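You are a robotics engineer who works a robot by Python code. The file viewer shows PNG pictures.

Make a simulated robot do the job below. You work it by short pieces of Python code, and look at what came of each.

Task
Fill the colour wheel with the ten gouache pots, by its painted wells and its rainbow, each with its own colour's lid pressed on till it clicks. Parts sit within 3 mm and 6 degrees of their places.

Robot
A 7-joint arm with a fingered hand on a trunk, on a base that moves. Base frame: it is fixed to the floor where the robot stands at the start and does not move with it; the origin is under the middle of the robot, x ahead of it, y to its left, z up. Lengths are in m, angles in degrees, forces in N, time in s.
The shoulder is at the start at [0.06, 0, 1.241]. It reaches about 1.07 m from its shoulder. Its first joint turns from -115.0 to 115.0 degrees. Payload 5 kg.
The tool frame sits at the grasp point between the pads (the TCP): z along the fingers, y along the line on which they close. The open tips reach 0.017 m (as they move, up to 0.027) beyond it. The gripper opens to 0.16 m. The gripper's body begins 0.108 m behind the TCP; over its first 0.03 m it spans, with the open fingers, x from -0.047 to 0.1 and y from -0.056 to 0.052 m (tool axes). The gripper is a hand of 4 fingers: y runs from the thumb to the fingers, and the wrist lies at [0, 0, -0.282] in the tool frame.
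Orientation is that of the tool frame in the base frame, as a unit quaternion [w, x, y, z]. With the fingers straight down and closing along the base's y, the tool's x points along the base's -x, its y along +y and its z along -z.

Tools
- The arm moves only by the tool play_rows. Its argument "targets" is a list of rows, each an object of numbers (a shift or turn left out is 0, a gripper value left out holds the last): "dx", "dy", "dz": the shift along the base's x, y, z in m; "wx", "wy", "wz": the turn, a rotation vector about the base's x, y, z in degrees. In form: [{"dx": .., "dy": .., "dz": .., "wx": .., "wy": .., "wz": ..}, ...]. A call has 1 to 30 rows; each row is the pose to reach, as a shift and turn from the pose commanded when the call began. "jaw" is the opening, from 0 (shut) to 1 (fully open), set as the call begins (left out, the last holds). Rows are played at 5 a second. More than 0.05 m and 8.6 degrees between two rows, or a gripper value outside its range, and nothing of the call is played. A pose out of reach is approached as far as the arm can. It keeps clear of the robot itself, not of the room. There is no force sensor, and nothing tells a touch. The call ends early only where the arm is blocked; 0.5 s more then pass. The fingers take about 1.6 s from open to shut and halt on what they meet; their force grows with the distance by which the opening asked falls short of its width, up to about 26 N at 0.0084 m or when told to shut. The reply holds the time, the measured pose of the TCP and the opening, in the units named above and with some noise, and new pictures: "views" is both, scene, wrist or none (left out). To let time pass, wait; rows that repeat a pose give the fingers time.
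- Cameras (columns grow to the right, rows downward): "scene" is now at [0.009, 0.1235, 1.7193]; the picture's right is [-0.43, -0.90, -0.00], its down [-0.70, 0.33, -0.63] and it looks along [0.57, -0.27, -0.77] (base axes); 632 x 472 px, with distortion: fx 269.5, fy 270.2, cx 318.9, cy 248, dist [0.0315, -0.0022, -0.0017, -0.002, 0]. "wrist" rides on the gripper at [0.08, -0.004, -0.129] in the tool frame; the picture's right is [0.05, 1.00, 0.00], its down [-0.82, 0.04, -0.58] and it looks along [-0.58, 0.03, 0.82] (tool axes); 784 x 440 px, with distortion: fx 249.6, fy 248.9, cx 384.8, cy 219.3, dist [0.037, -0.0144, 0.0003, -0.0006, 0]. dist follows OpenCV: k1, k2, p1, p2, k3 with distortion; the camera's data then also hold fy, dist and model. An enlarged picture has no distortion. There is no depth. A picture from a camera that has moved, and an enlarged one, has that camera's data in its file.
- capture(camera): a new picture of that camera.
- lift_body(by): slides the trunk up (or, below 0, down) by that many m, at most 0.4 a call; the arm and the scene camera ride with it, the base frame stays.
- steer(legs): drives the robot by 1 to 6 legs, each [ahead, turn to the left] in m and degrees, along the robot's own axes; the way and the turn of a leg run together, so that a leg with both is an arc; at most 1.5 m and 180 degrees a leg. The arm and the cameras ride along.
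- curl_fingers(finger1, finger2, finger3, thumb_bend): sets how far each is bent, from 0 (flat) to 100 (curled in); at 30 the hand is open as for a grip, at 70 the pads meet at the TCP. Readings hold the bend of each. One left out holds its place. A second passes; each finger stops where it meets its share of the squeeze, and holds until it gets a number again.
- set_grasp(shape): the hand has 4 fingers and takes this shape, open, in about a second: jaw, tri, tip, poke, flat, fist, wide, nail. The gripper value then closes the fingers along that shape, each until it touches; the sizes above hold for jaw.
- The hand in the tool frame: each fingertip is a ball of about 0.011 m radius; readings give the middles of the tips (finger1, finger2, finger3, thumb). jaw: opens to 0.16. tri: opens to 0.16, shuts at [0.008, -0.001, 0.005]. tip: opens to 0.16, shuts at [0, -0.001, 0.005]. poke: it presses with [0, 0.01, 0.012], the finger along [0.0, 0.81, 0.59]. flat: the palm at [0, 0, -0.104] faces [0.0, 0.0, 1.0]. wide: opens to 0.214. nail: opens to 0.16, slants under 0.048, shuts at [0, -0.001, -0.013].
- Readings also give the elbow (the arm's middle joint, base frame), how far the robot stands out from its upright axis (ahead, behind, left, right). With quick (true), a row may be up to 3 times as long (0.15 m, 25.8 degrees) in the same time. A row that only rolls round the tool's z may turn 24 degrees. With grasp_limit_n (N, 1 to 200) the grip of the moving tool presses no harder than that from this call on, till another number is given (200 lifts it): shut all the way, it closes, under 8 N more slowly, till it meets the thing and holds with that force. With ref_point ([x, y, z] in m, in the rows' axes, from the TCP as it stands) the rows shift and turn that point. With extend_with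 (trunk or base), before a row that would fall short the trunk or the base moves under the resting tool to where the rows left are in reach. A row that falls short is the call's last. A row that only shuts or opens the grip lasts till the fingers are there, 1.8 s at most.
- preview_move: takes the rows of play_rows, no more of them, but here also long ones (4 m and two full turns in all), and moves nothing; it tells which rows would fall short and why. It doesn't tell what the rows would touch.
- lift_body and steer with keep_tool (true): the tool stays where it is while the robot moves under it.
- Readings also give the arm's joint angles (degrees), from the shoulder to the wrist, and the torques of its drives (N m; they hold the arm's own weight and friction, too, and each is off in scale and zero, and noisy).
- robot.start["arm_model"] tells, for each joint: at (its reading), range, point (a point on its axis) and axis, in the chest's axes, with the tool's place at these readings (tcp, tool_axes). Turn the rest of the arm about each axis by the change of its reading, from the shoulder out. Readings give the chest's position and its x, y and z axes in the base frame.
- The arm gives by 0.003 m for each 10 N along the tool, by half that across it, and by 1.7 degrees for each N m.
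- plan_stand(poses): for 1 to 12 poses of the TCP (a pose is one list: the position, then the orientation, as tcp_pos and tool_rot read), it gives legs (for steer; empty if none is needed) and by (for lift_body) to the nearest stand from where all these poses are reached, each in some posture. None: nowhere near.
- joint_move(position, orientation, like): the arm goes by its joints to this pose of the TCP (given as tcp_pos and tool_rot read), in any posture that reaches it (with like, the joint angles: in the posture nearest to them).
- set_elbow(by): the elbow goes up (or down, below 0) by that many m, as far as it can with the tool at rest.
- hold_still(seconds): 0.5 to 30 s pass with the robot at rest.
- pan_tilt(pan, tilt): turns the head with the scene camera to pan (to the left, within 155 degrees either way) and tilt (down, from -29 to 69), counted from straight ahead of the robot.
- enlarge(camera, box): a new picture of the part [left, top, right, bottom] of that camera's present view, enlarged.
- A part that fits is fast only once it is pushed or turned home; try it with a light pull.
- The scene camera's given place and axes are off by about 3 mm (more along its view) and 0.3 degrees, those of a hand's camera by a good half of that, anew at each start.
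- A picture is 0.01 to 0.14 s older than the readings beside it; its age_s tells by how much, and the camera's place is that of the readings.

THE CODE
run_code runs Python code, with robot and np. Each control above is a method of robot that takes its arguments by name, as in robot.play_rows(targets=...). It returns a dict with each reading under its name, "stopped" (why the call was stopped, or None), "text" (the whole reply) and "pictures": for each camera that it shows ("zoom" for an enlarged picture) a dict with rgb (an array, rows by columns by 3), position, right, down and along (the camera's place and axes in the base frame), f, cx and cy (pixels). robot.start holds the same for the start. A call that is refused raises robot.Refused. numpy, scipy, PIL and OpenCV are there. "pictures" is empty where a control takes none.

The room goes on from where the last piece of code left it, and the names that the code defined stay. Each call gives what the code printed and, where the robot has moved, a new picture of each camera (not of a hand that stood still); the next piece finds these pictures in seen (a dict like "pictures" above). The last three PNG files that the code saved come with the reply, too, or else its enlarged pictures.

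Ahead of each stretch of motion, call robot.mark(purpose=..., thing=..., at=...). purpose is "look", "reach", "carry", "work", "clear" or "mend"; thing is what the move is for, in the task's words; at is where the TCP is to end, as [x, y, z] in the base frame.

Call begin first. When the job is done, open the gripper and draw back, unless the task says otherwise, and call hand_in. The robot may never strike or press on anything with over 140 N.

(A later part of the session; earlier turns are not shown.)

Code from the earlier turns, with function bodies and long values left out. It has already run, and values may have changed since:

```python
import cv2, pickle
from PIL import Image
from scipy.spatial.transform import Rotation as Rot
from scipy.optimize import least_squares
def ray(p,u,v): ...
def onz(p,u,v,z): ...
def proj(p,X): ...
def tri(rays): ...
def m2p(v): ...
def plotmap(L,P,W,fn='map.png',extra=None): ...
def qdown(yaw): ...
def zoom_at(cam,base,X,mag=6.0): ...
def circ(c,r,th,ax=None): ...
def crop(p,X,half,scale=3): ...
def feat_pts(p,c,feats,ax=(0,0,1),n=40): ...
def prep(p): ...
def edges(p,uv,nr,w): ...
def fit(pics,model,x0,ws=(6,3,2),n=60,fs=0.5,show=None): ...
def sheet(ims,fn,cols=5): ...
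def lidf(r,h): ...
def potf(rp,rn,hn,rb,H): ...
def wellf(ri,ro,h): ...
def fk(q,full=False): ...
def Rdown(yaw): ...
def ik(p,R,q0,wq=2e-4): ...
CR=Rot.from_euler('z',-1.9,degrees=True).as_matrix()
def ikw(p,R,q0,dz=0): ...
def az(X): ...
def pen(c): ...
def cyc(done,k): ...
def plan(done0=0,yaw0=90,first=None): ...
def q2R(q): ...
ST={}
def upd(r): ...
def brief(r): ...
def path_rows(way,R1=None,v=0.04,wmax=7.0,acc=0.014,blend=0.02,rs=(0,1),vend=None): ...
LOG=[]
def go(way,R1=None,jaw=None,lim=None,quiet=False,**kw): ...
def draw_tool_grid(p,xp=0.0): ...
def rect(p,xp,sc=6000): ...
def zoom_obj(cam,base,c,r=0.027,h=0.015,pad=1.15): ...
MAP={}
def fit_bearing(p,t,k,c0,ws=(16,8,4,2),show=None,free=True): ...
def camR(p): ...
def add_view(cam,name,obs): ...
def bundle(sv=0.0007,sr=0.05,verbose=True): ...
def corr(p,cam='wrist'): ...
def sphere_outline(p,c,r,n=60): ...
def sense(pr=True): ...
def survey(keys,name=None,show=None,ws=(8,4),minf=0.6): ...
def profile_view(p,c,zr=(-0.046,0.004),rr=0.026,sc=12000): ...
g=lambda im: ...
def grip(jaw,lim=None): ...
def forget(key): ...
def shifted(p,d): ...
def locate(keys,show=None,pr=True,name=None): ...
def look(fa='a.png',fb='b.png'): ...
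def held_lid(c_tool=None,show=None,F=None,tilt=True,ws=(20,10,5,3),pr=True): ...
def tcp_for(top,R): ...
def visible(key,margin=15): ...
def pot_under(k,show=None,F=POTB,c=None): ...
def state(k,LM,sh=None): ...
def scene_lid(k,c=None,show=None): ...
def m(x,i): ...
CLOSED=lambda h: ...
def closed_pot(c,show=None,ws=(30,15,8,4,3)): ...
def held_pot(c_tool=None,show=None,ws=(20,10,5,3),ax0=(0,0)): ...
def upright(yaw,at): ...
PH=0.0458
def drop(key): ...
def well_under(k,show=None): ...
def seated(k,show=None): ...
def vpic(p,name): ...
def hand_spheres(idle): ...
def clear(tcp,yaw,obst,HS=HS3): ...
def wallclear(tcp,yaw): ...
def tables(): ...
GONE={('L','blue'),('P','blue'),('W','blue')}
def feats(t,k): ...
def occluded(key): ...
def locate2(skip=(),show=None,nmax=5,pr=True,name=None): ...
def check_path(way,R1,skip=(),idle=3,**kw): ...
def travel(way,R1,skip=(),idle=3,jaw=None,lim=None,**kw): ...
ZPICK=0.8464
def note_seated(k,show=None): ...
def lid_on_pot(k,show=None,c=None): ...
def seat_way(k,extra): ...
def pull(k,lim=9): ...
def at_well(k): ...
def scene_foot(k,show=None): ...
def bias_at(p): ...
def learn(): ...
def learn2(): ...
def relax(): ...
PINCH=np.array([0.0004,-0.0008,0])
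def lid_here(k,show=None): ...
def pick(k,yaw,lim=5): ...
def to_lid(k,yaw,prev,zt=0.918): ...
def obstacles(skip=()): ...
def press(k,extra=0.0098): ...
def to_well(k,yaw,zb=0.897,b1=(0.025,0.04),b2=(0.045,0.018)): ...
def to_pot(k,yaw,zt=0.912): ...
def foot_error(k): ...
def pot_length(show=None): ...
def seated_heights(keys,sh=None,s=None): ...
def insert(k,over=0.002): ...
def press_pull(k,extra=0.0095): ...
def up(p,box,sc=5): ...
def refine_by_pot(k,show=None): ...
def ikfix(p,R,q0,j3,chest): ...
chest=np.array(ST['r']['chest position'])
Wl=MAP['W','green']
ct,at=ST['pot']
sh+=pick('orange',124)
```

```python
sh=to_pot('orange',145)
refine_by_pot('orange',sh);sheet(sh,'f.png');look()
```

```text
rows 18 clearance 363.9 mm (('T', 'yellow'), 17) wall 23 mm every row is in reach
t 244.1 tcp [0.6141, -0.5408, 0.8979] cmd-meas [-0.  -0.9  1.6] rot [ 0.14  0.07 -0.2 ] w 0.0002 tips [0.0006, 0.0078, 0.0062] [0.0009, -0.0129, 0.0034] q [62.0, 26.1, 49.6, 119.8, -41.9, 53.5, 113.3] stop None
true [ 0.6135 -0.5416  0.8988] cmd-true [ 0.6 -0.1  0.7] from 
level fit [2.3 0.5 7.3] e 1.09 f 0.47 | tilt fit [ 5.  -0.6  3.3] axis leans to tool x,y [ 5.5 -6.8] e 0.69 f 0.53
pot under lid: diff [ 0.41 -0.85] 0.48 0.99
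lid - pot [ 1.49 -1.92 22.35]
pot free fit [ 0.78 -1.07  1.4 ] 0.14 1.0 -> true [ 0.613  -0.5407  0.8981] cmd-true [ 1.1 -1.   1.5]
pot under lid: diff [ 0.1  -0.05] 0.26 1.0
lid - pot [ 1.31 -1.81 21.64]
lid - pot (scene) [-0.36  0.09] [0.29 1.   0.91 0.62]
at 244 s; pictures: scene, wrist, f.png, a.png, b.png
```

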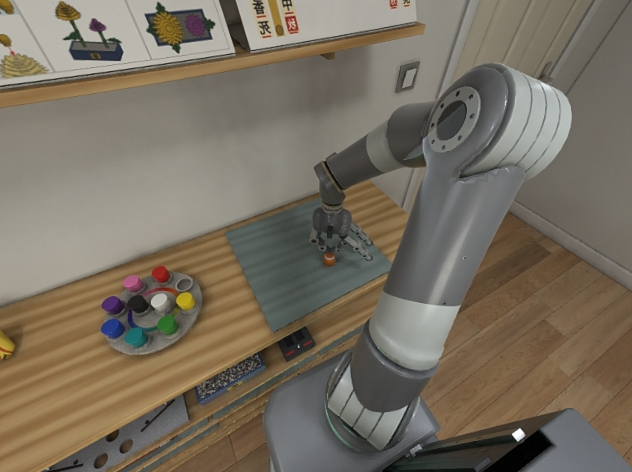

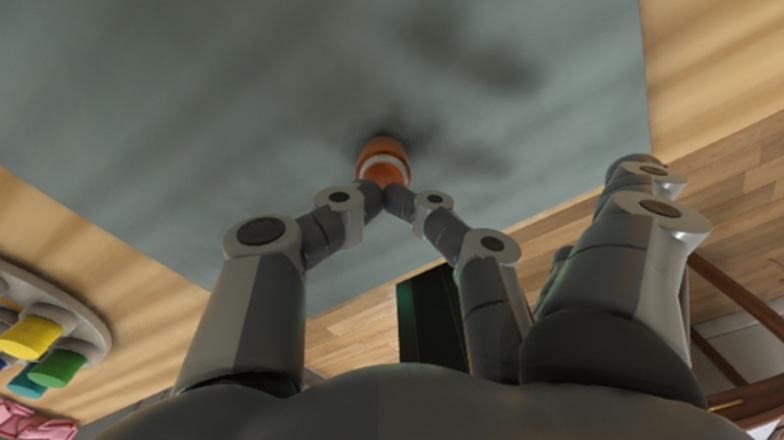

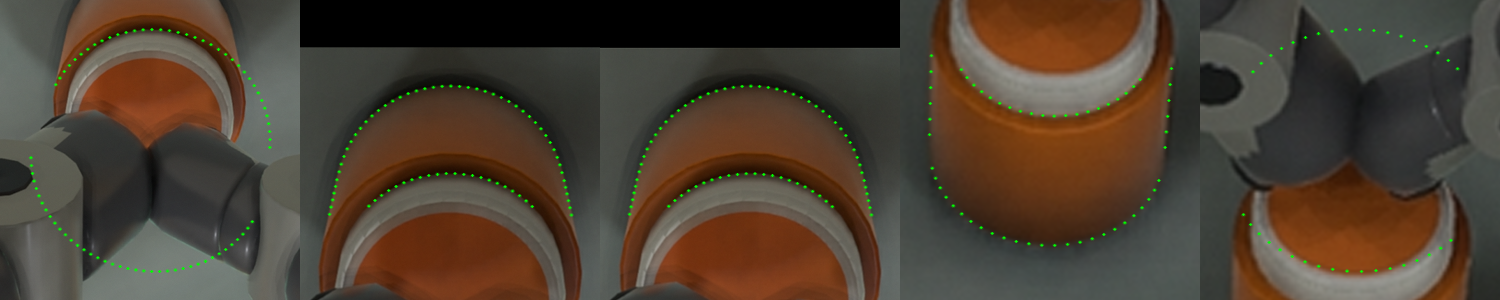

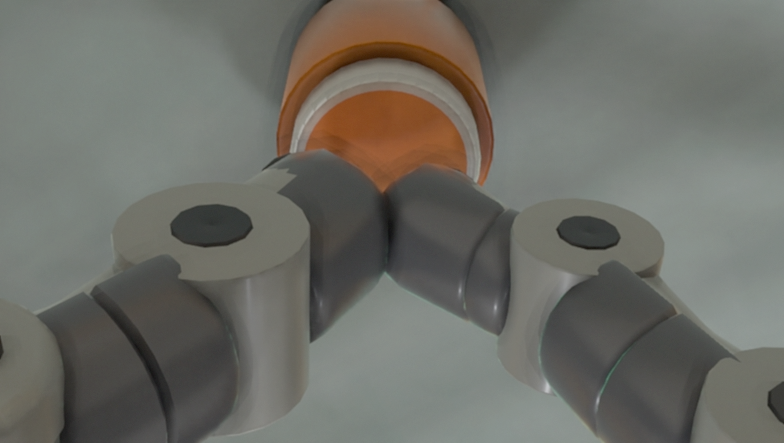

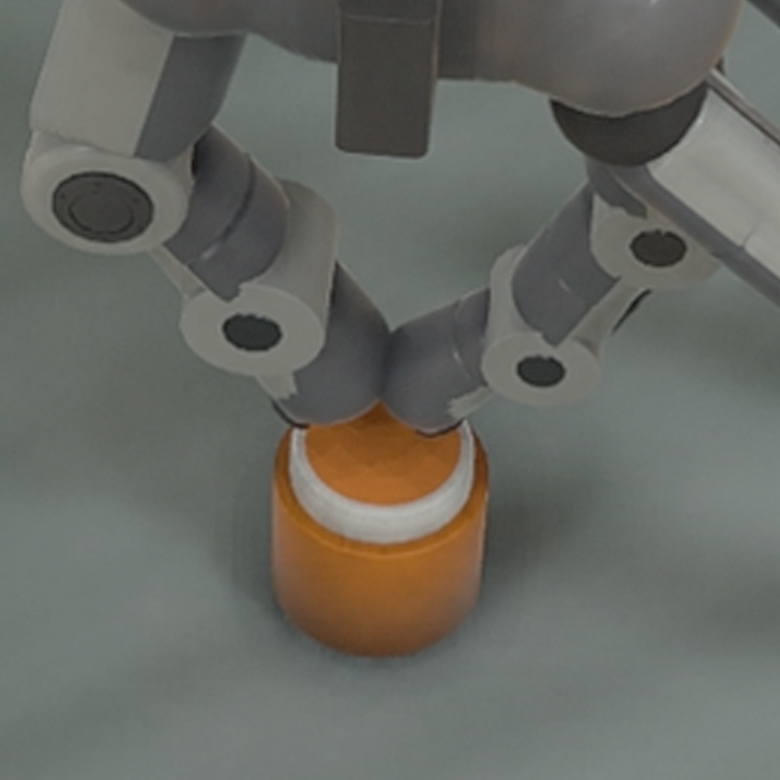

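```python
ST['hold']=None
z=robot.enlarge(camera='scene',box=[270,165,410,270])['pictures']['zoom'];im=z['rgb'].copy();q=proj(corr(z,'scene'),MAP['L','orange'])[0];print(q);cv2.circle(im,tuple(np.int32(q)),25,(0,255,0),1);Image.fromarray(im).save('a.png')
print(LOG[-2]['text']);print(LOG[-1]['text'])
```

```text
[245.57728914 176.97938303]
time_s: 240.0
tcp_pos: [0.8641, -0.659, 0.847]
tool_rot: [0.0, 0.884, -0.468, 0.001]
gripper_width: 0.0349
shape: tip
bend: [2.0, 60.0, 5.0, 61.0]
fingertips: [[0.0297, 0.1243, -0.0149], [-0.0002, 0.0289, 0.0062], [-0.0296, 0.1196, -0.0092], [0.0, -0.0317, 0.0053]]
joint angles: [35.2, 63.2, 32.4, 54.4, -54.4, 82.2, 112.8]
joint torques: [0.52, -29.57, 4.26, -14.24, -0.38, 0.13, 0.09]
elbow: [0.4916, -0.5762, 1.2359]
joints allow a turn about the tool's z of: [60.0, -290.0]
trunk travel left (down, up): [-0.7, 0.29]
robot x, y, heading: [0.1288, -0.3731, -2.1]
stands out: [0.817, 0.302, 0.345, 0.376]
chest position: [0.1323, -0.374, 1.0901]
chest axes: [[0.9994, -0.0335, 0.0001], [0.0335, 0.9994, 0.0], [-0.0001, 0.0, 1.0]]
head pan, tilt: [-25.5, 50.6]
time_s: 244.1
tcp_pos: [0.6141, -0.5408, 0.8979]
tool_rot: [0.001, 0.954, -0.299, 0.001]
gripper_width: 0.0002
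shape: tip
bend: [4.0, 71.0, 5.0, 70.0]
fingertips: [[0.0301, 0.1224, -0.0115], [0.0006, 0.0078, 0.0062], [-0.0304, 0.1209, -0.0116], [0.0009, -0.0129, 0.0034]]
joint angles: [62.0, 26.1, 49.6, 119.8, -41.9, 53.5, 113.3]
joint torques: [0.44, -15.68, 4.19, -12.66, -0.27, 0.02, 0.01]
elbow: [0.3068, -0.5372, 1.4286]
joints allow a turn about the tool's z of: [70.0, -300.0]
trunk travel left (down, up): [-0.7, 0.29]
robot x, y, heading: [0.1288, -0.3731, -2.1]
stands out: [0.583, 0.302, 0.345, 0.345]
chest position: [0.1331, -0.3735, 1.0928]
chest axes: [[0.9994, -0.0336, -0.0001], [0.0336, 0.9994, 0.0], [0.0001, 0.0, 1.0]]
head pan, tilt: [-25.5, 50.6]
at 244 s; pictures: a.png
```

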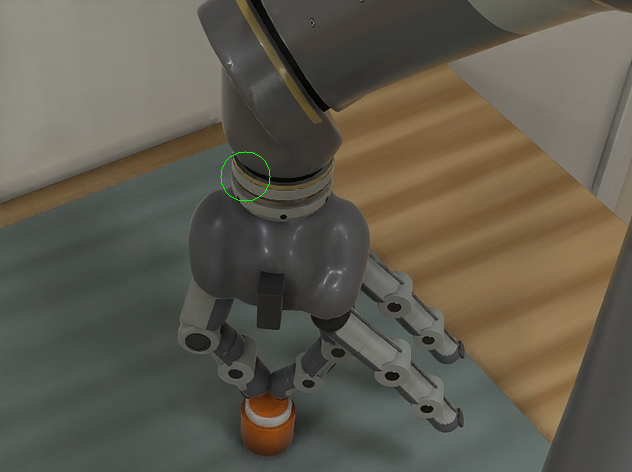

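```python
robot.mark(purpose='mend',thing='orange lid',at=[0.84,-0.648,0.90])
c=ST['cp'];ST['goal']=None
travel([[c[0]+0.03,c[1]-0.014,0.912],[0.84,-0.649,0.902]],Rdown(124),idle=1,jaw=0.33,blend=0.03,v=0.04)
sense(pr=False);look()
```

```text
rows 10 clearance 16.6 mm (('P', 'orange'), 0) wall 48 mm every row is in reach
t 246.6 tcp [0.8392, -0.6472, 0.9013] cmd-meas [ 0.8 -1.8  0.7] rot [ 0.05 -0.16 -0.31] w 0.0521 tips [-0.0001, 0.037, 0.006] [0.0002, -0.0391, 0.0044] q [37.3, 54.9, 32.7, 62.5, -52.0, 82.8, 113.3] stop None
at 247 s; pictures: scene, wrist, a.png, b.png
```

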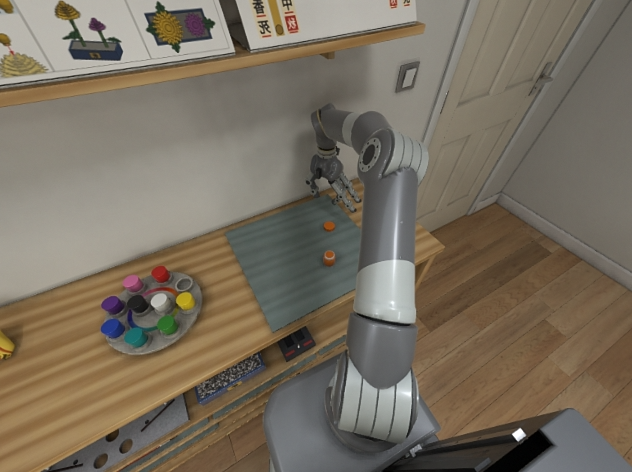

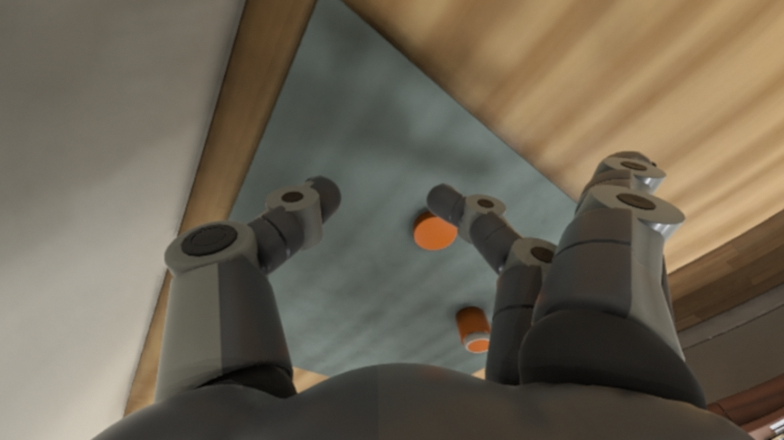

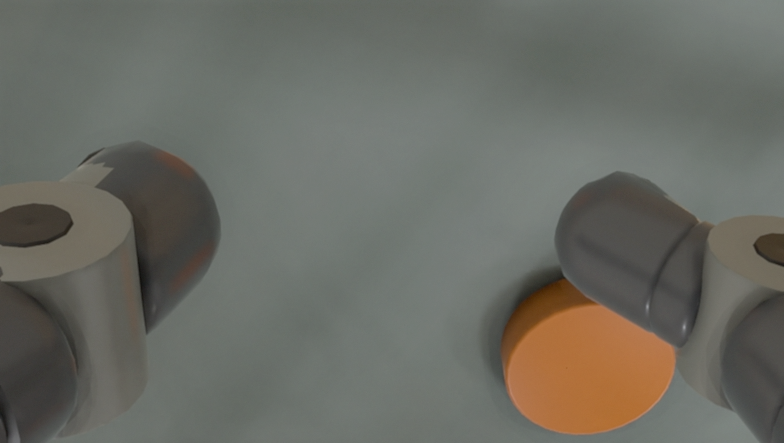

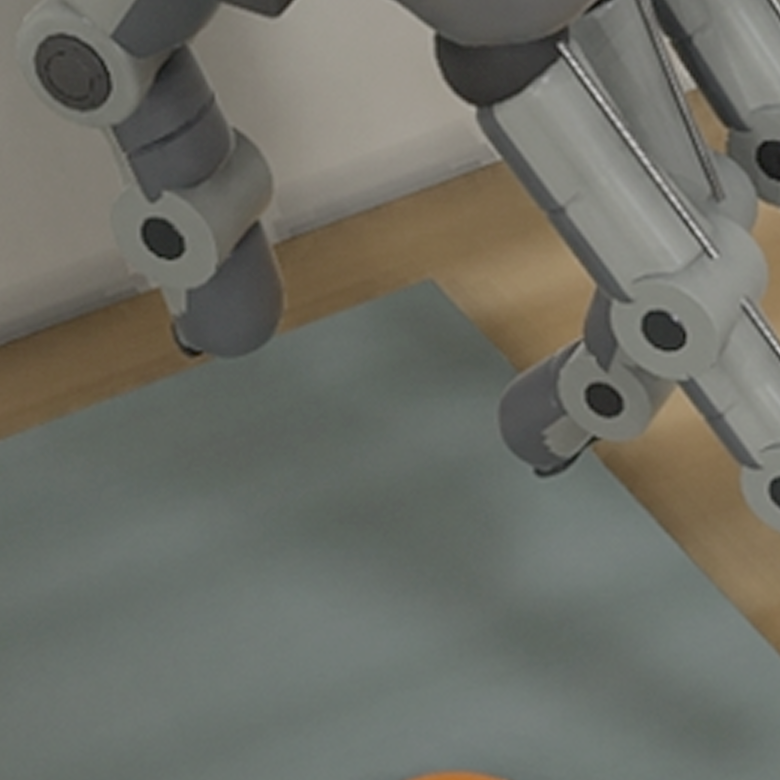

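```python
s=robot.capture(camera='scene')['pictures']['scene'];sc=corr(s,'scene');c0=onz(sc,329.5,225.5,MAP['L','orange'][2])
z=corr(zoom_at('scene',sc,c0),'scene');sh=[]
x,e,f=fit_bearing(z,'L','orange',c0,ws=(12,6,3,2),free=False,show=sh);print(x,e,f)
Wc=corr(ST['W']);p=corr(zoom_obj('wrist',Wc,x));y,e,f=fit_bearing(p,'L','orange',x,ws=(12,6,3),show=sh);print(y,e,f);sheet(sh,'f.png')
MAP['L','orange']=x;GONE.discard(('L','orange'))
R=Rdown(135);tgt=np.r_[x[:2],0.859]-R@PINCH;b=bias_at(tgt)
robot.mark(purpose='mend',thing='orange lid',at=[float(tgt[0]),float(tgt[1]),ZPICK])
travel([np.r_[tgt[:2]+b[:2],0.895],tgt+b],R,skip=[('L','orange')],idle=1,blend=[(0.05,0.022)],rs=(0,0.7),v=0.03,vend=(0.015,0.008))
sense(pr=False);locate2();lid_here('orange');look()
```

```text
[ 0.75506724 -0.61950757  0.83881925] 0.3209529210473412 1.0
[ 0.75422078 -0.62008795  0.83837434] 0.23703993706123075 0.9534883720930233
rows 10 clearance 116.0 mm (('P', 'orange'), 9) wall 49 mm every row is in reach
t 249.1 tcp [0.7552, -0.6194, 0.8577] cmd-meas [-0.5 -1.7  2.3] rot [-0.21  0.09  0.18] w 0.0521 tips [-0.0001, 0.037, 0.006] [0.0002, -0.0391, 0.0044] q [47.2, 46.9, 37.6, 88.6, -50.1, 65.3, 115.7] stop None
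true [ 0.754  -0.6201  0.8578] cmd-true [ 0.7 -1.   2.3] from L-orange(0.0)
lid diff [-0.04 -0.05] 0.27 1.0
at 249 s; pictures: scene, wrist, f.png, a.png, b.png
```

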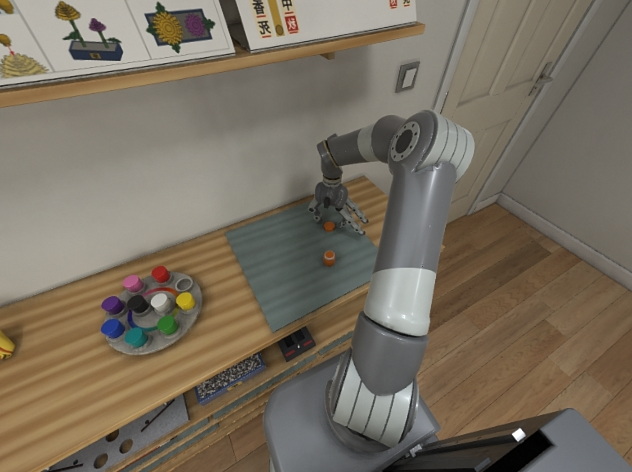

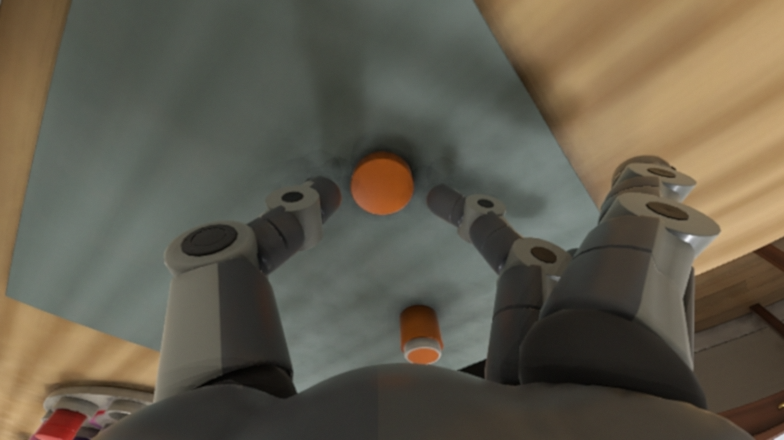

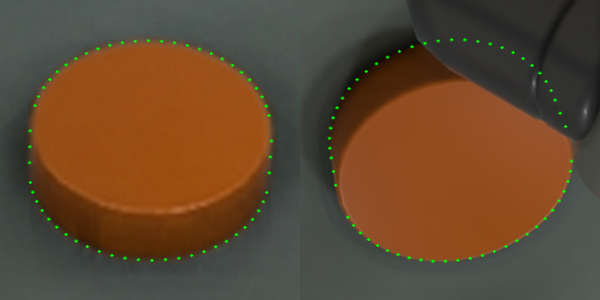

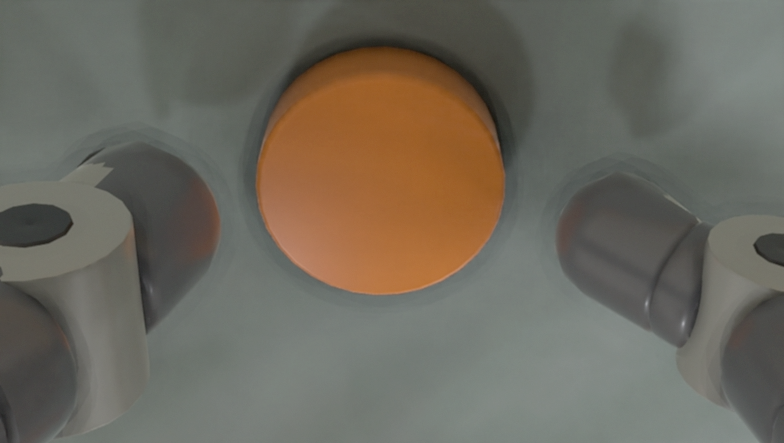

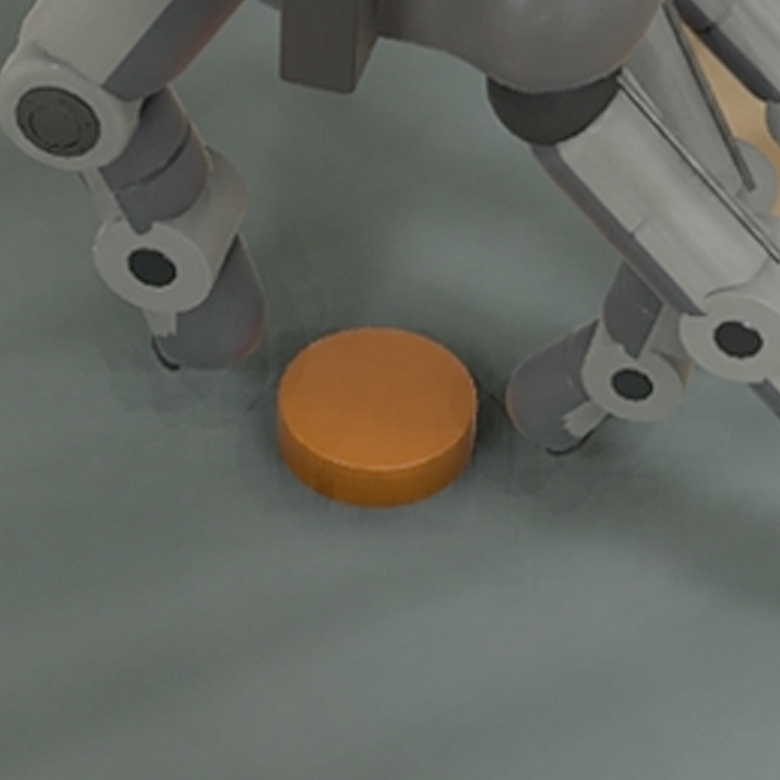

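```python
from PIL import Image
w=robot.capture(camera='wrist')['pictures']['wrist'];s=robot.capture(camera='scene')['pictures']['scene']
Image.fromarray(w['rgb']).save('w.png');Image.fromarray(s['rgb']).resize((1264,944)).save('s.png')
```

```text
at 249 s; pictures: w.png, s.png
```

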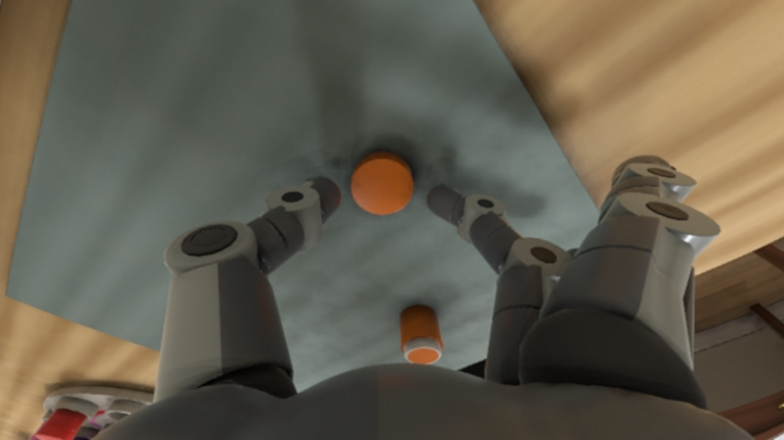

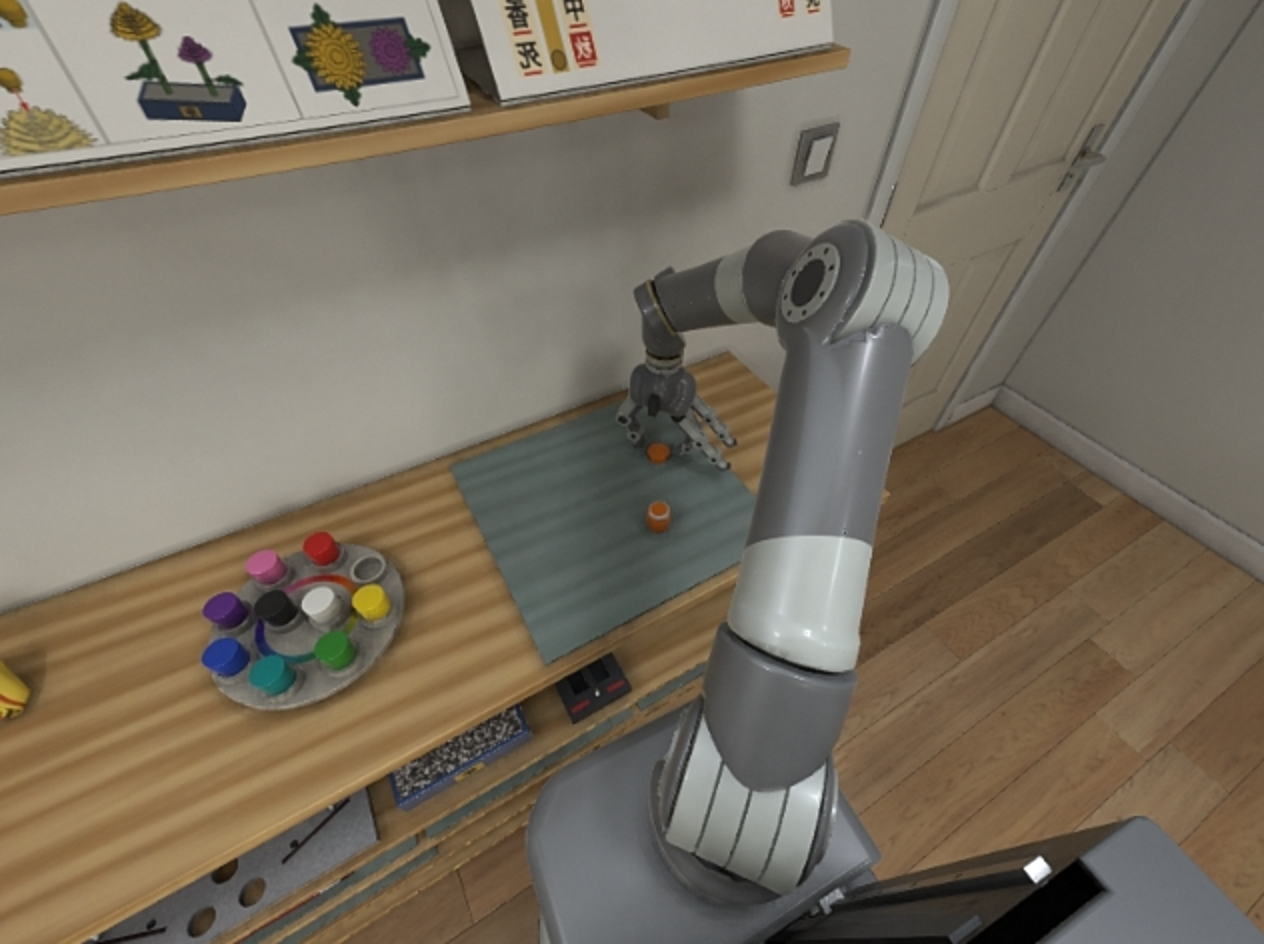

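```python
robot.mark(purpose='mend',thing='orange lid',at=[0.755,-0.6195,0.8464])
sh=pick('orange',135)
print(ST['true'],ST['r']['gripper_width'])
sheet(sh,'f.png')
```

```text
lid diff [-0.04 -0.06] 0.25 1.0
true [ 0.7552 -0.6199  0.847 ] cmd-true [-0.4 -1.1  0.8] from L-orange(0.0)
lid diff [ 0.01 -0.  ] 0.25 1.0
lid off the pinch [-0.8  0.6  8.2]
true [ 0.7544 -0.6196  0.8467] cmd-true [-0.1 -0.9  0.3] from L-orange(0.0)
t 251.6 tcp [0.7552, -0.6201, 0.8478] cmd-meas [-1.  -0.4 -0.8] rot [-0.06  0.15  0.18] w 0.0377 tips [-0.0012, 0.031, 0.0052] [0.0002, -0.0324, 0.0035] q [46.6, 47.7, 36.9, 88.8, -50.3, 64.0, 116.5] stop None
level fit [0.5 1.1 7.8] e 0.21 f 0.97 | tilt fit [0.5 1.1 7.6] axis leans to tool x,y [-0.6 -0.2] e 0.19 f 0.97
[ 0.75436113 -0.61961893  0.84671031] 0.0377
at 252 s; pictures: scene, wrist, f.png
```

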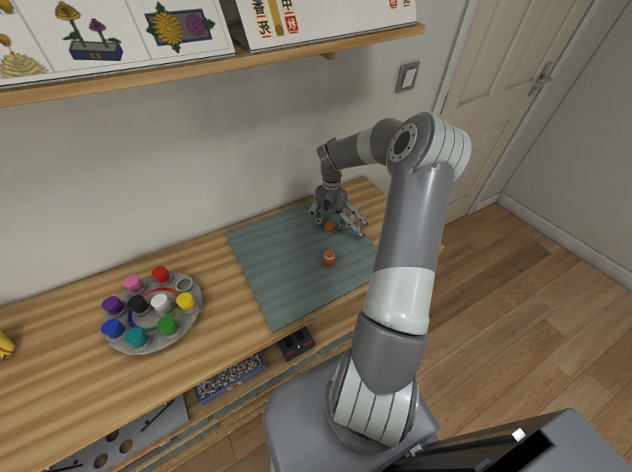

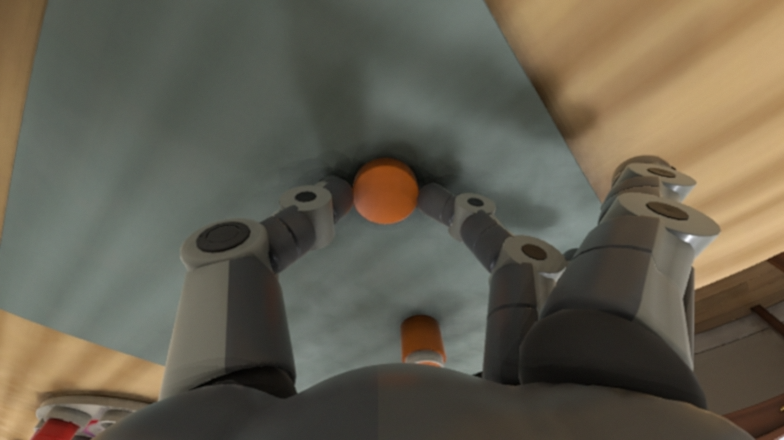

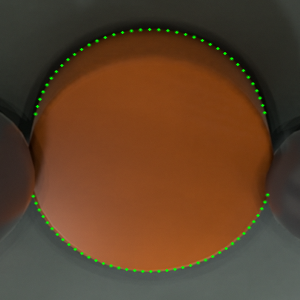

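```python
robot.mark(purpose='carry',thing='orange lid',at=[float(v) for v in MAP['P','orange']+[0,0,0.029]])
go([ST['cp']+[0,0,0.02]],v=0.012,acc=0.006);sense();sh=[];held_lid(show=sh);sheet(sh,'f.png')
```

```text
t 252.9 tcp [0.7542, -0.6184, 0.8654] cmd-meas [ 0.  -2.1  1.6] rot [-0.17  0.19  0.18] w 0.0378 tips [0.0002, 0.0283, 0.0064] [0.0, -0.0311, 0.0036] q [47.5, 46.4, 38.4, 88.4, -50.5, 66.3, 115.5] stop None
tool by camera [ 0.7538 -0.6191  0.8646] cmd-it [ 0.4 -1.4  2.4] [-0.12  0.16  0.18] read-it [0.4 0.7 0.8]
level fit [0.7 0.6 7.7] e 0.19 f 0.97 | tilt fit [0.7 0.5 7.7] axis leans to tool x,y [ 0.  -0.6] e 0.17 f 0.96
at 253 s; pictures: scene, wrist, f.png
```

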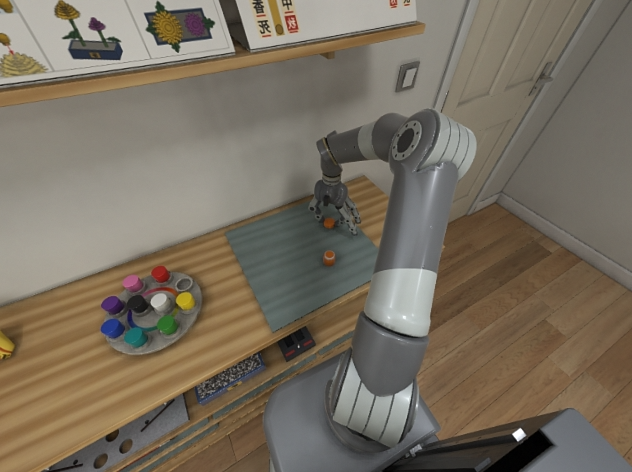

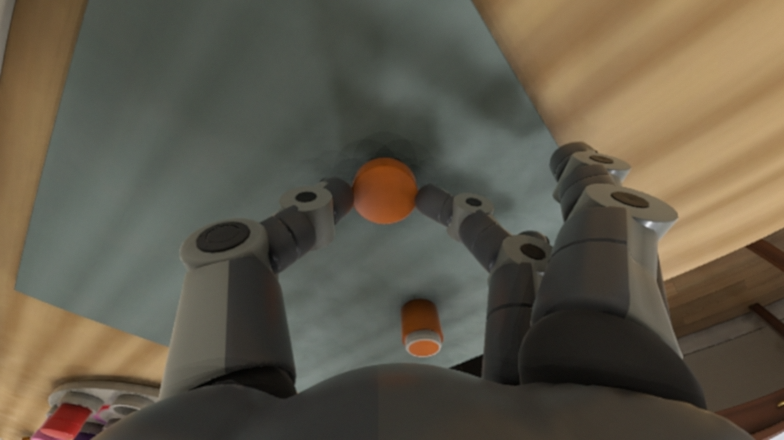

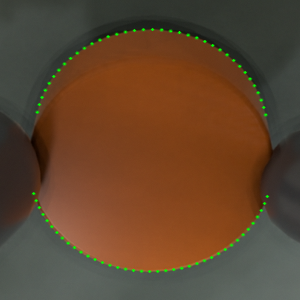

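```python
sh=to_pot('orange',145);print('width',ST['r']['gripper_width']);refine_by_pot('orange',sh);sheet(sh,'f.png')
```

```text
rows 15 clearance 363.1 mm (('T', 'yellow'), 14) wall 121 mm every row is in reach
t 256.3 tcp [0.6139, -0.5394, 0.8974] cmd-meas [-0.2 -1.6  1.5] rot [0.   0.   0.02] w 0.0374 tips [0.0002, 0.0283, 0.0064] [0.0, -0.0311, 0.0036] q [61.6, 26.0, 49.3, 119.7, -41.7, 53.7, 113.3] stop None
true [ 0.6137 -0.5397  0.8973] cmd-true [ 0.  -1.4  1.6] from 
level fit [0.6 0.6 7.8] e 0.21 f 0.99 | tilt fit [0.6 0.6 7.7] axis leans to tool x,y [-0.3 -0.5] e 0.19 f 0.96
pot under lid: diff [0.42 0.49] 0.21 0.99
lid - pot [ 0.16 -0.41 20.36]
width 0.0374
pot free fit [0.59 0.38 0.65] 0.2 0.99 -> true [ 0.6132 -0.5401  0.8971] cmd-true [ 0.4 -1.   1.8]
pot under lid: diff [0.04 0.02] 0.18 0.99
lid - pot [ 0.1  -0.38 20.17]
lid - pot (scene) [ 0.02 -0.4 ] [0.3  1.   0.19 1.  ]
at 256 s; pictures: scene, wrist, f.png
```

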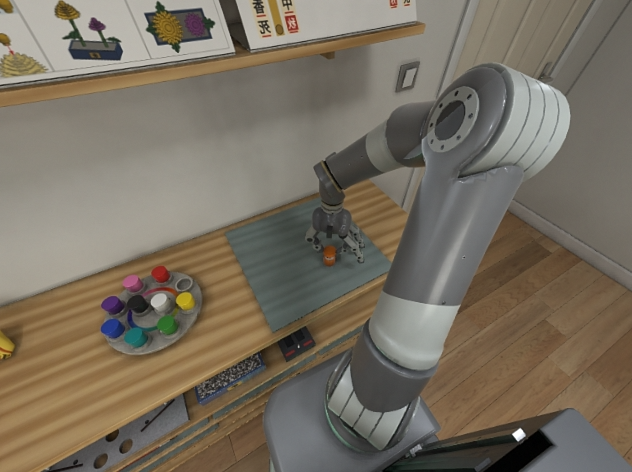

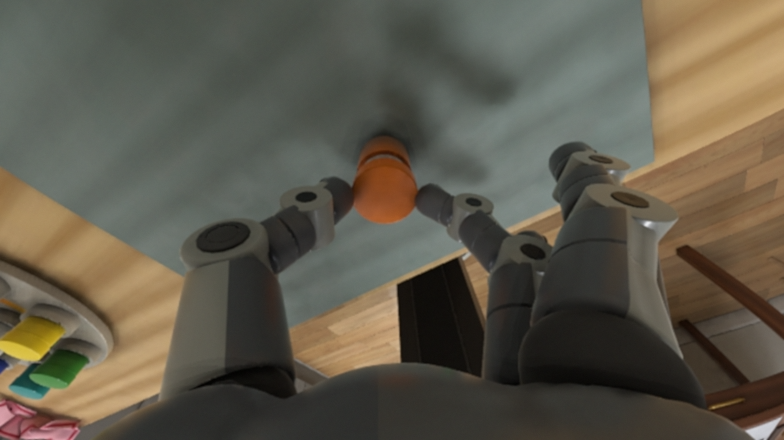

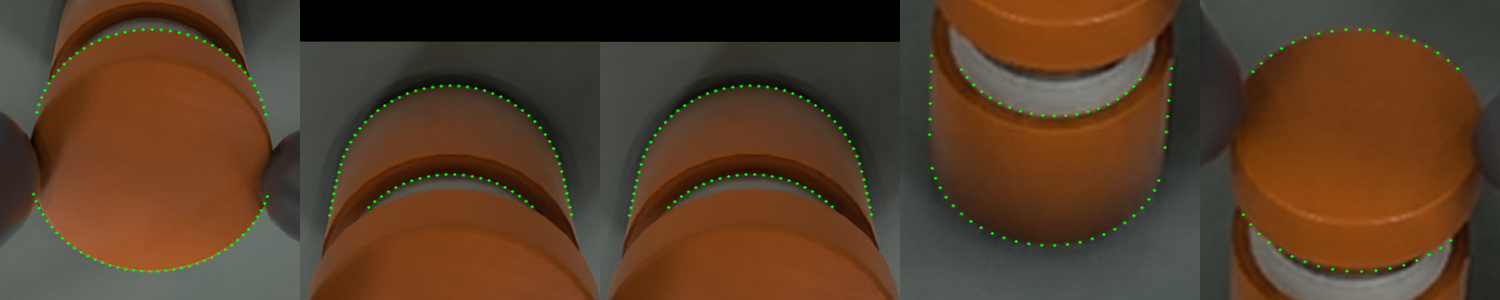

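```python
sh=press_pull('orange',0.010);sheet(sh,'f.png')
```

```text
t 258.0 tcp [0.613, -0.5386, 0.8751] cmd-meas [ 0.6 -2.3 -2.4] rot [0.   0.   0.02] w 0.0385 tips [0.0002, 0.0283, 0.0064] [0.0, -0.0311, 0.0036] q [59.3, 28.3, 46.7, 120.4, -43.4, 50.6, 116.3] stop None
true [ 0.6146 -0.54    0.8749] cmd-true [-0.9 -0.9 -2.3] from 
pot moved [ 1.15 -0.27] (0.25 1.00) lid free fit [ 0.28 -0.08  4.16] lid height 3.81 (0.11 1.00) in tool [0.3 0.8 1.9]
scene: lid top over pot top 2.73 mm 0.18 1.0 0.06 1.0
t 259.2 tcp [0.6119, -0.5395, 0.8866] cmd-meas [ 1.7 -1.4  1.1] rot [0.   0.   0.02] w 0.0369 tips [0.0002, 0.0283, 0.0064] [0.0, -0.0311, 0.0036] q [60.1, 26.8, 47.5, 120.2, -42.1, 51.9, 114.5] stop None
true [ 0.613  -0.5394  0.8864] cmd-true [ 0.6 -1.5  1.3] from 
upright fit [0.5 0.7 3. ] e 0.41 f 0.80 | free fit [0.5 1.1 3. ] leans (world x,y) [-0.4 -0.6] (tool x,y) [-0.1  0.6] e 0.12 f 0.99
length 43.65 mm lean [-0.98 -0.29] 0.07 1.0
at 259 s; pictures: scene, wrist, f.png
```

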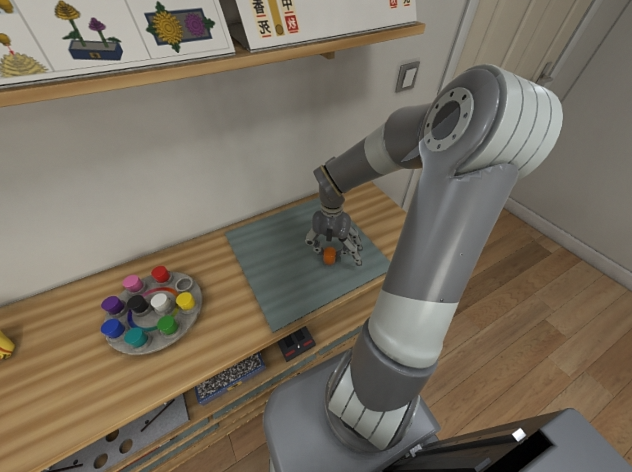

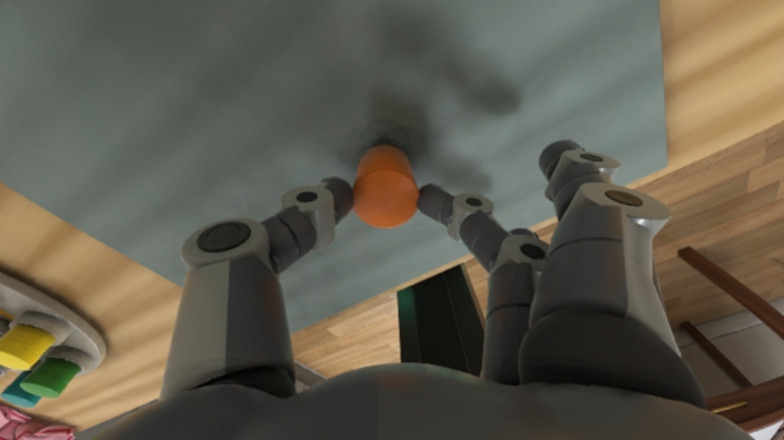

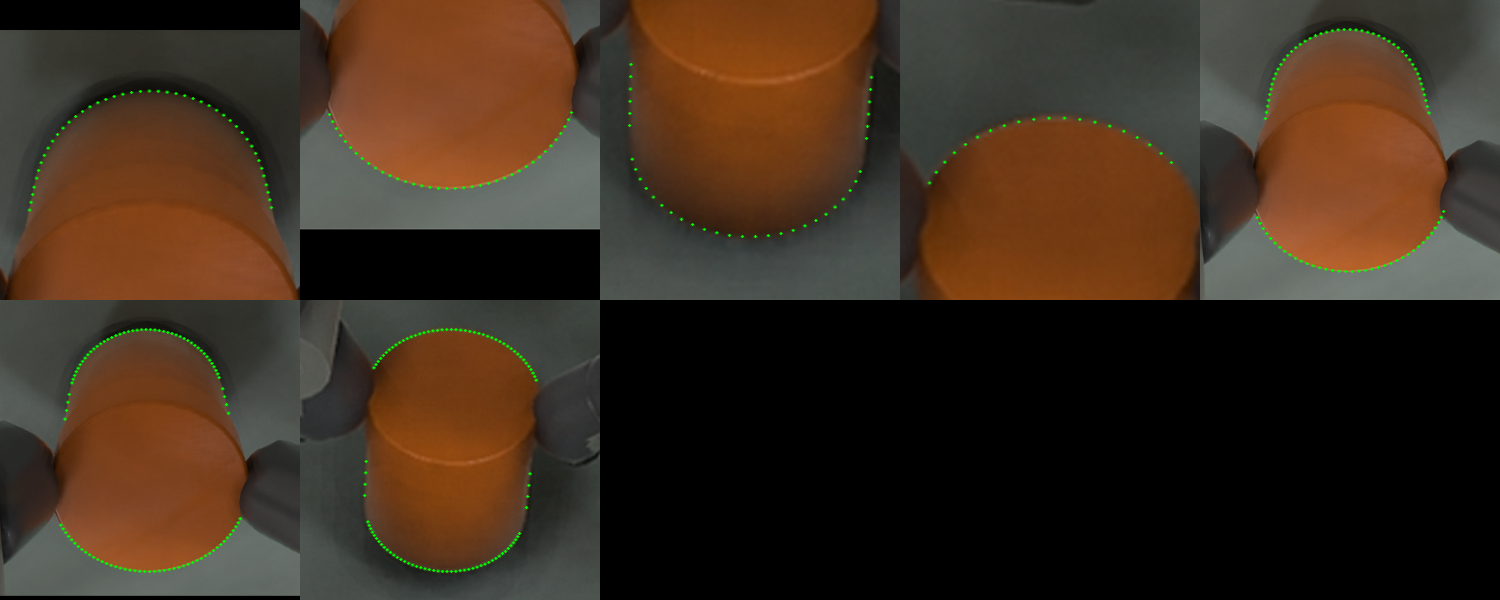

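```python
Wl=MAP['W','orange'];print(Wl,PH)
tcp=Wl+[0,0,PH-0.014+0.003]
for yaw in range(140,200,5):
    print(yaw,[ (o[4] if len(o)>4 else None, round(1000*float(np.ravel(clear(tcp,yaw,[o[:4]]))[0]),1)) for o in obstacles() if np.hypot(o[0]-Wl[0],o[1]-Wl[1])<0.16] )
```

```text
[ 0.73451544 -0.09334327  0.8490824 ] 0.0458
140 [(('W', 'red'), 17.7), (('W', 'orange'), 18.6), (('W', 'yellow'), 29.8), (('W', 'green'), 85.8), (('W', 'pink'), 68.1), (('W', 'black'), 68.1), (('W', 'white'), 48.8), (('T', 'yellow'), 21.9), (('T', 'pink'), 61.8), (('T', 'white'), 45.1), (('T', 'red'), 0.4), (('T', 'green'), 85.5), (('T', 'black'), 66.4)]
145 [(('W', 'red'), 18.2), (('W', 'orange'), 18.6), (('W', 'yellow'), 34.8), (('W', 'green'), 93.9), (('W', 'pink'), 67.1), (('W', 'black'), 65.2), (('W', 'white'), 45.8), (('T', 'yellow'), 28.5), (('T', 'pink'), 60.4), (('T', 'white'), 41.7), (('T', 'red'), 1.7), (('T', 'green'), 93.9), (('T', 'black'), 62.9)]
150 [(('W', 'red'), 18.8), (('W', 'orange'), 18.6), (('W', 'yellow'), 38.3), (('W', 'green'), 101.8), (('W', 'pink'), 66.4), (('W', 'black'), 62.4), (('W', 'white'), 42.8), (('T', 'yellow'), 33.8), (('T', 'pink'), 59.5), (('T', 'white'), 38.2), (('T', 'red'), 3.5), (('T', 'green'), 102.1), (('T', 'black'), 59.6)]
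155 [(('W', 'red'), 19.8), (('W', 'orange'), 18.6), (('W', 'yellow'), 41.0), (('W', 'green'), 109.6), (('W', 'pink'), 66.2), (('W', 'black'), 59.9), (('W', 'white'), 39.9), (('T', 'yellow'), 37.0), (('T', 'pink'), 59.1), (('T', 'white'), 34.6), (('T', 'red'), 5.9), (('T', 'green'), 110.2), (('T', 'black'), 56.5)]
160 [(('W', 'red'), 21.1), (('W', 'orange'), 18.6), (('W', 'yellow'), 43.7), (('W', 'green'), 106.8), (('W', 'pink'), 66.3), (('W', 'black'), 57.6), (('W', 'white'), 37.0), (('T', 'yellow'), 40.2), (('T', 'pink'), 59.4), (('T', 'white'), 31.0), (('T', 'red'), 8.6), (('T', 'green'), 106.8), (('T', 'black'), 53.7)]
165 [(('W', 'red'), 22.7), (('W', 'orange'), 18.6), (('W', 'yellow'), 46.5), (('W', 'green'), 103.5), (('W', 'pink'), 66.9), (('W', 'black'), 55.5), (('W', 'white'), 34.3), (('T', 'yellow'), 43.4), (('T', 'pink'), 60.1), (('T', 'white'), 27.4), (('T', 'red'), 11.6), (('T', 'green'), 103.2), (('T', 'black'), 51.3)]
170 [(('W', 'red'), 24.6), (('W', 'orange'), 18.6), (('W', 'yellow'), 49.2), (('W', 'green'), 100.1), (('W', 'pink'), 67.8), (('W', 'black'), 53.8), (('W', 'white'), 31.6), (('T', 'yellow'), 46.5), (('T', 'pink'), 61.5), (('T', 'white'), 23.8), (('T', 'red'), 14.8), (('T', 'green'), 99.5), (('T', 'black'), 49.2)]
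175 [(('W', 'red'), 26.7), (('W', 'orange'), 18.6), (('W', 'yellow'), 51.9), (('W', 'green'), 96.8), (('W', 'pink'), 69.1), (('W', 'black'), 52.5), (('W', 'white'), 29.2), (('T', 'yellow'), 49.5), (('T', 'pink'), 63.3), (('T', 'white'), 20.3), (('T', 'red'), 18.2), (('T', 'green'), 95.9), (('T', 'black'), 47.5)]
180 [(('W', 'red'), 29.1), (('W', 'orange'), 18.6), (('W', 'yellow'), 52.1), (('W', 'green'), 93.4), (('W', 'pink'), 70.7), (('W', 'black'), 51.5), (('W', 'white'), 26.9), (('T', 'yellow'), 49.8), (('T', 'pink'), 65.6), (('T', 'white'), 17.0), (('T', 'red'), 21.8), (('T', 'green'), 92.2), (('T', 'black'), 46.1)]
185 [(('W', 'red'), 31.6), (('W', 'orange'), 18.6), (('W', 'yellow'), 49.2), (('W', 'green'), 90.1), (('W', 'pink'), 72.7), (('W', 'black'), 50.8), (('W', 'white'), 24.9), (('T', 'yellow'), 46.6), (('T', 'pink'), 68.3), (('T', 'white'), 13.8), (('T', 'red'), 25.3), (('T', 'green'), 88.4), (('T', 'black'), 45.2)]
190 [(('W', 'red'), 34.3), (('W', 'orange'), 18.6), (('W', 'yellow'), 46.4), (('W', 'green'), 86.9), (('W', 'pink'), 74.9), (('W', 'black'), 50.6), (('W', 'white'), 23.2), (('T', 'yellow'), 43.4), (('T', 'pink'), 71.4), (('T', 'white'), 11.0), (('T', 'red'), 29.0), (('T', 'green'), 84.7), (('T', 'black'), 44.9)]
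195 [(('W', 'red'), 37.1), (('W', 'orange'), 18.6), (('W', 'yellow'), 43.5), (('W', 'green'), 83.8), (('W', 'pink'), 77.4), (('W', 'black'), 50.8), (('W', 'white'), 21.8), (('T', 'yellow'), 40.0), (('T', 'pink'), 74.8), (('T', 'white'), 8.4), (('T', 'red'), 32.6), (('T', 'green'), 81.1), (('T', 'black'), 45.1)]
at 259 s; pictures: none, as the robot has not moved
```

```python
sh=to_well('orange',172);sheet(sh,'f.png')
```

```text
rows 21 clearance 21.6 mm (('T', 'red'), 20) wall 105 mm every row is in reach
t 263.7 tcp [0.735, -0.0922, 0.9041] cmd-meas [ 0.  -1.4  1.3] rot [-0.39 -0.04 -0.32] w 0.0369 tips [0.0002, 0.0283, 0.0064] [0.0, -0.0311, 0.0036] q [2.1, 47.3, 48.5, 86.7, -59.0, 75.1, 129.4] stop None
true [ 0.7354 -0.0922  0.9039] cmd-true [-0.4 -1.3  1.5] from T-red(0.3) T-pink(0.2) T-yellow(0.2) T-purple(0.1) T-green(0.1)
well under pot: diff [ 0.34 -0.21] 0.34 0.89
upright fit [0.6 0.9 3. ] e 0.43 f 0.87 | free fit [0.5 1.2 3.1] leans (world x,y) [-0.3 -0.5] (tool x,y) [-0.5  0.8] e 0.15 f 0.99
foot - well [1.03 0.49 7.17]
at 264 s; pictures: scene, wrist, f.png
```

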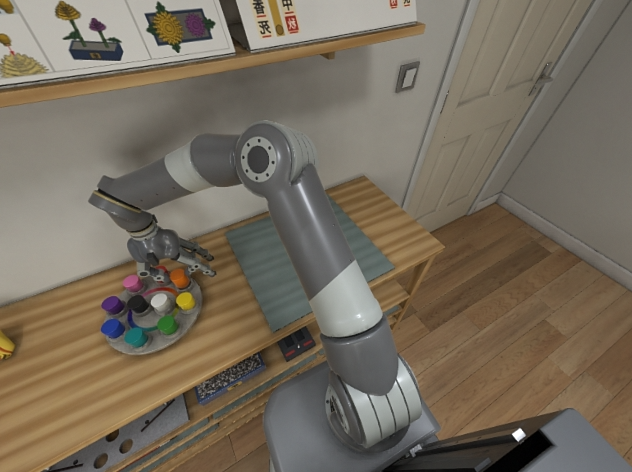

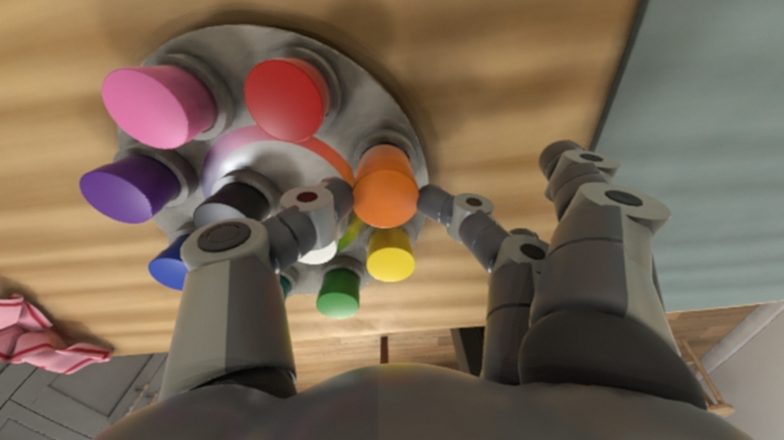

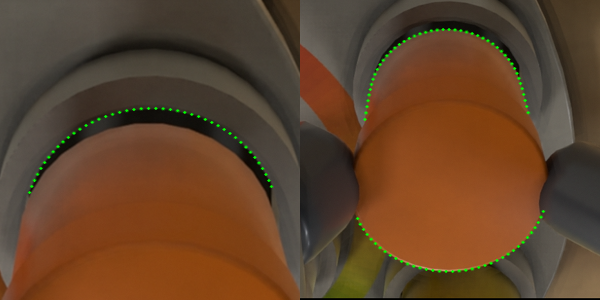

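```python
sh=insert('orange');sheet(sh,'f.png')
```

```text
scene foot - well [1.2  0.56] [0.07 1.   0.07 1.  ]
both cameras: foot - well [1.2  0.43 7.19]
t 265.5 tcp [0.7337, -0.0933, 0.883] cmd-meas [ 0.7 -0.7  0.2] rot [-0.39 -0.04 -0.32] w 0.0368 tips [0.0002, 0.0283, 0.0064] [0.0, -0.0311, 0.0036] q [1.7, 48.5, 47.5, 87.9, -59.1, 72.4, 131.2] stop None
true [ 0.7336 -0.0929  0.883 ] cmd-true [ 0.8 -1.1  0.2] from T-red(0.2) T-pink(0.2) T-yellow(0.1) T-purple(0.1) T-green(0.1)
held up by 1.3 mm; lid top over its seat -1.1 mm
t 267.0 tcp [0.7341, -0.0931, 0.8826] cmd-meas [ 0.3 -0.9  0.6] rot [-0.39 -0.04 -0.32] w 0.0526 tips [0.0004, 0.0366, 0.006] [-0.0007, -0.0386, 0.0036] q [1.7, 48.6, 47.4, 87.9, -59.2, 72.3, 131.2] stop None
true [ 0.7337 -0.0932  0.8816] cmd-true [ 0.7 -0.8  1.6] from T-red(0.1) T-pink(0.3) T-yellow(0.2) T-purple(0.2) T-green(0.2)
orange seated: lid top - expected [-0.25 -0.76  0.19] 0.22 0.98 at nominal height [-0.41 -0.76]
at 267 s; pictures: scene, wrist, f.png
```

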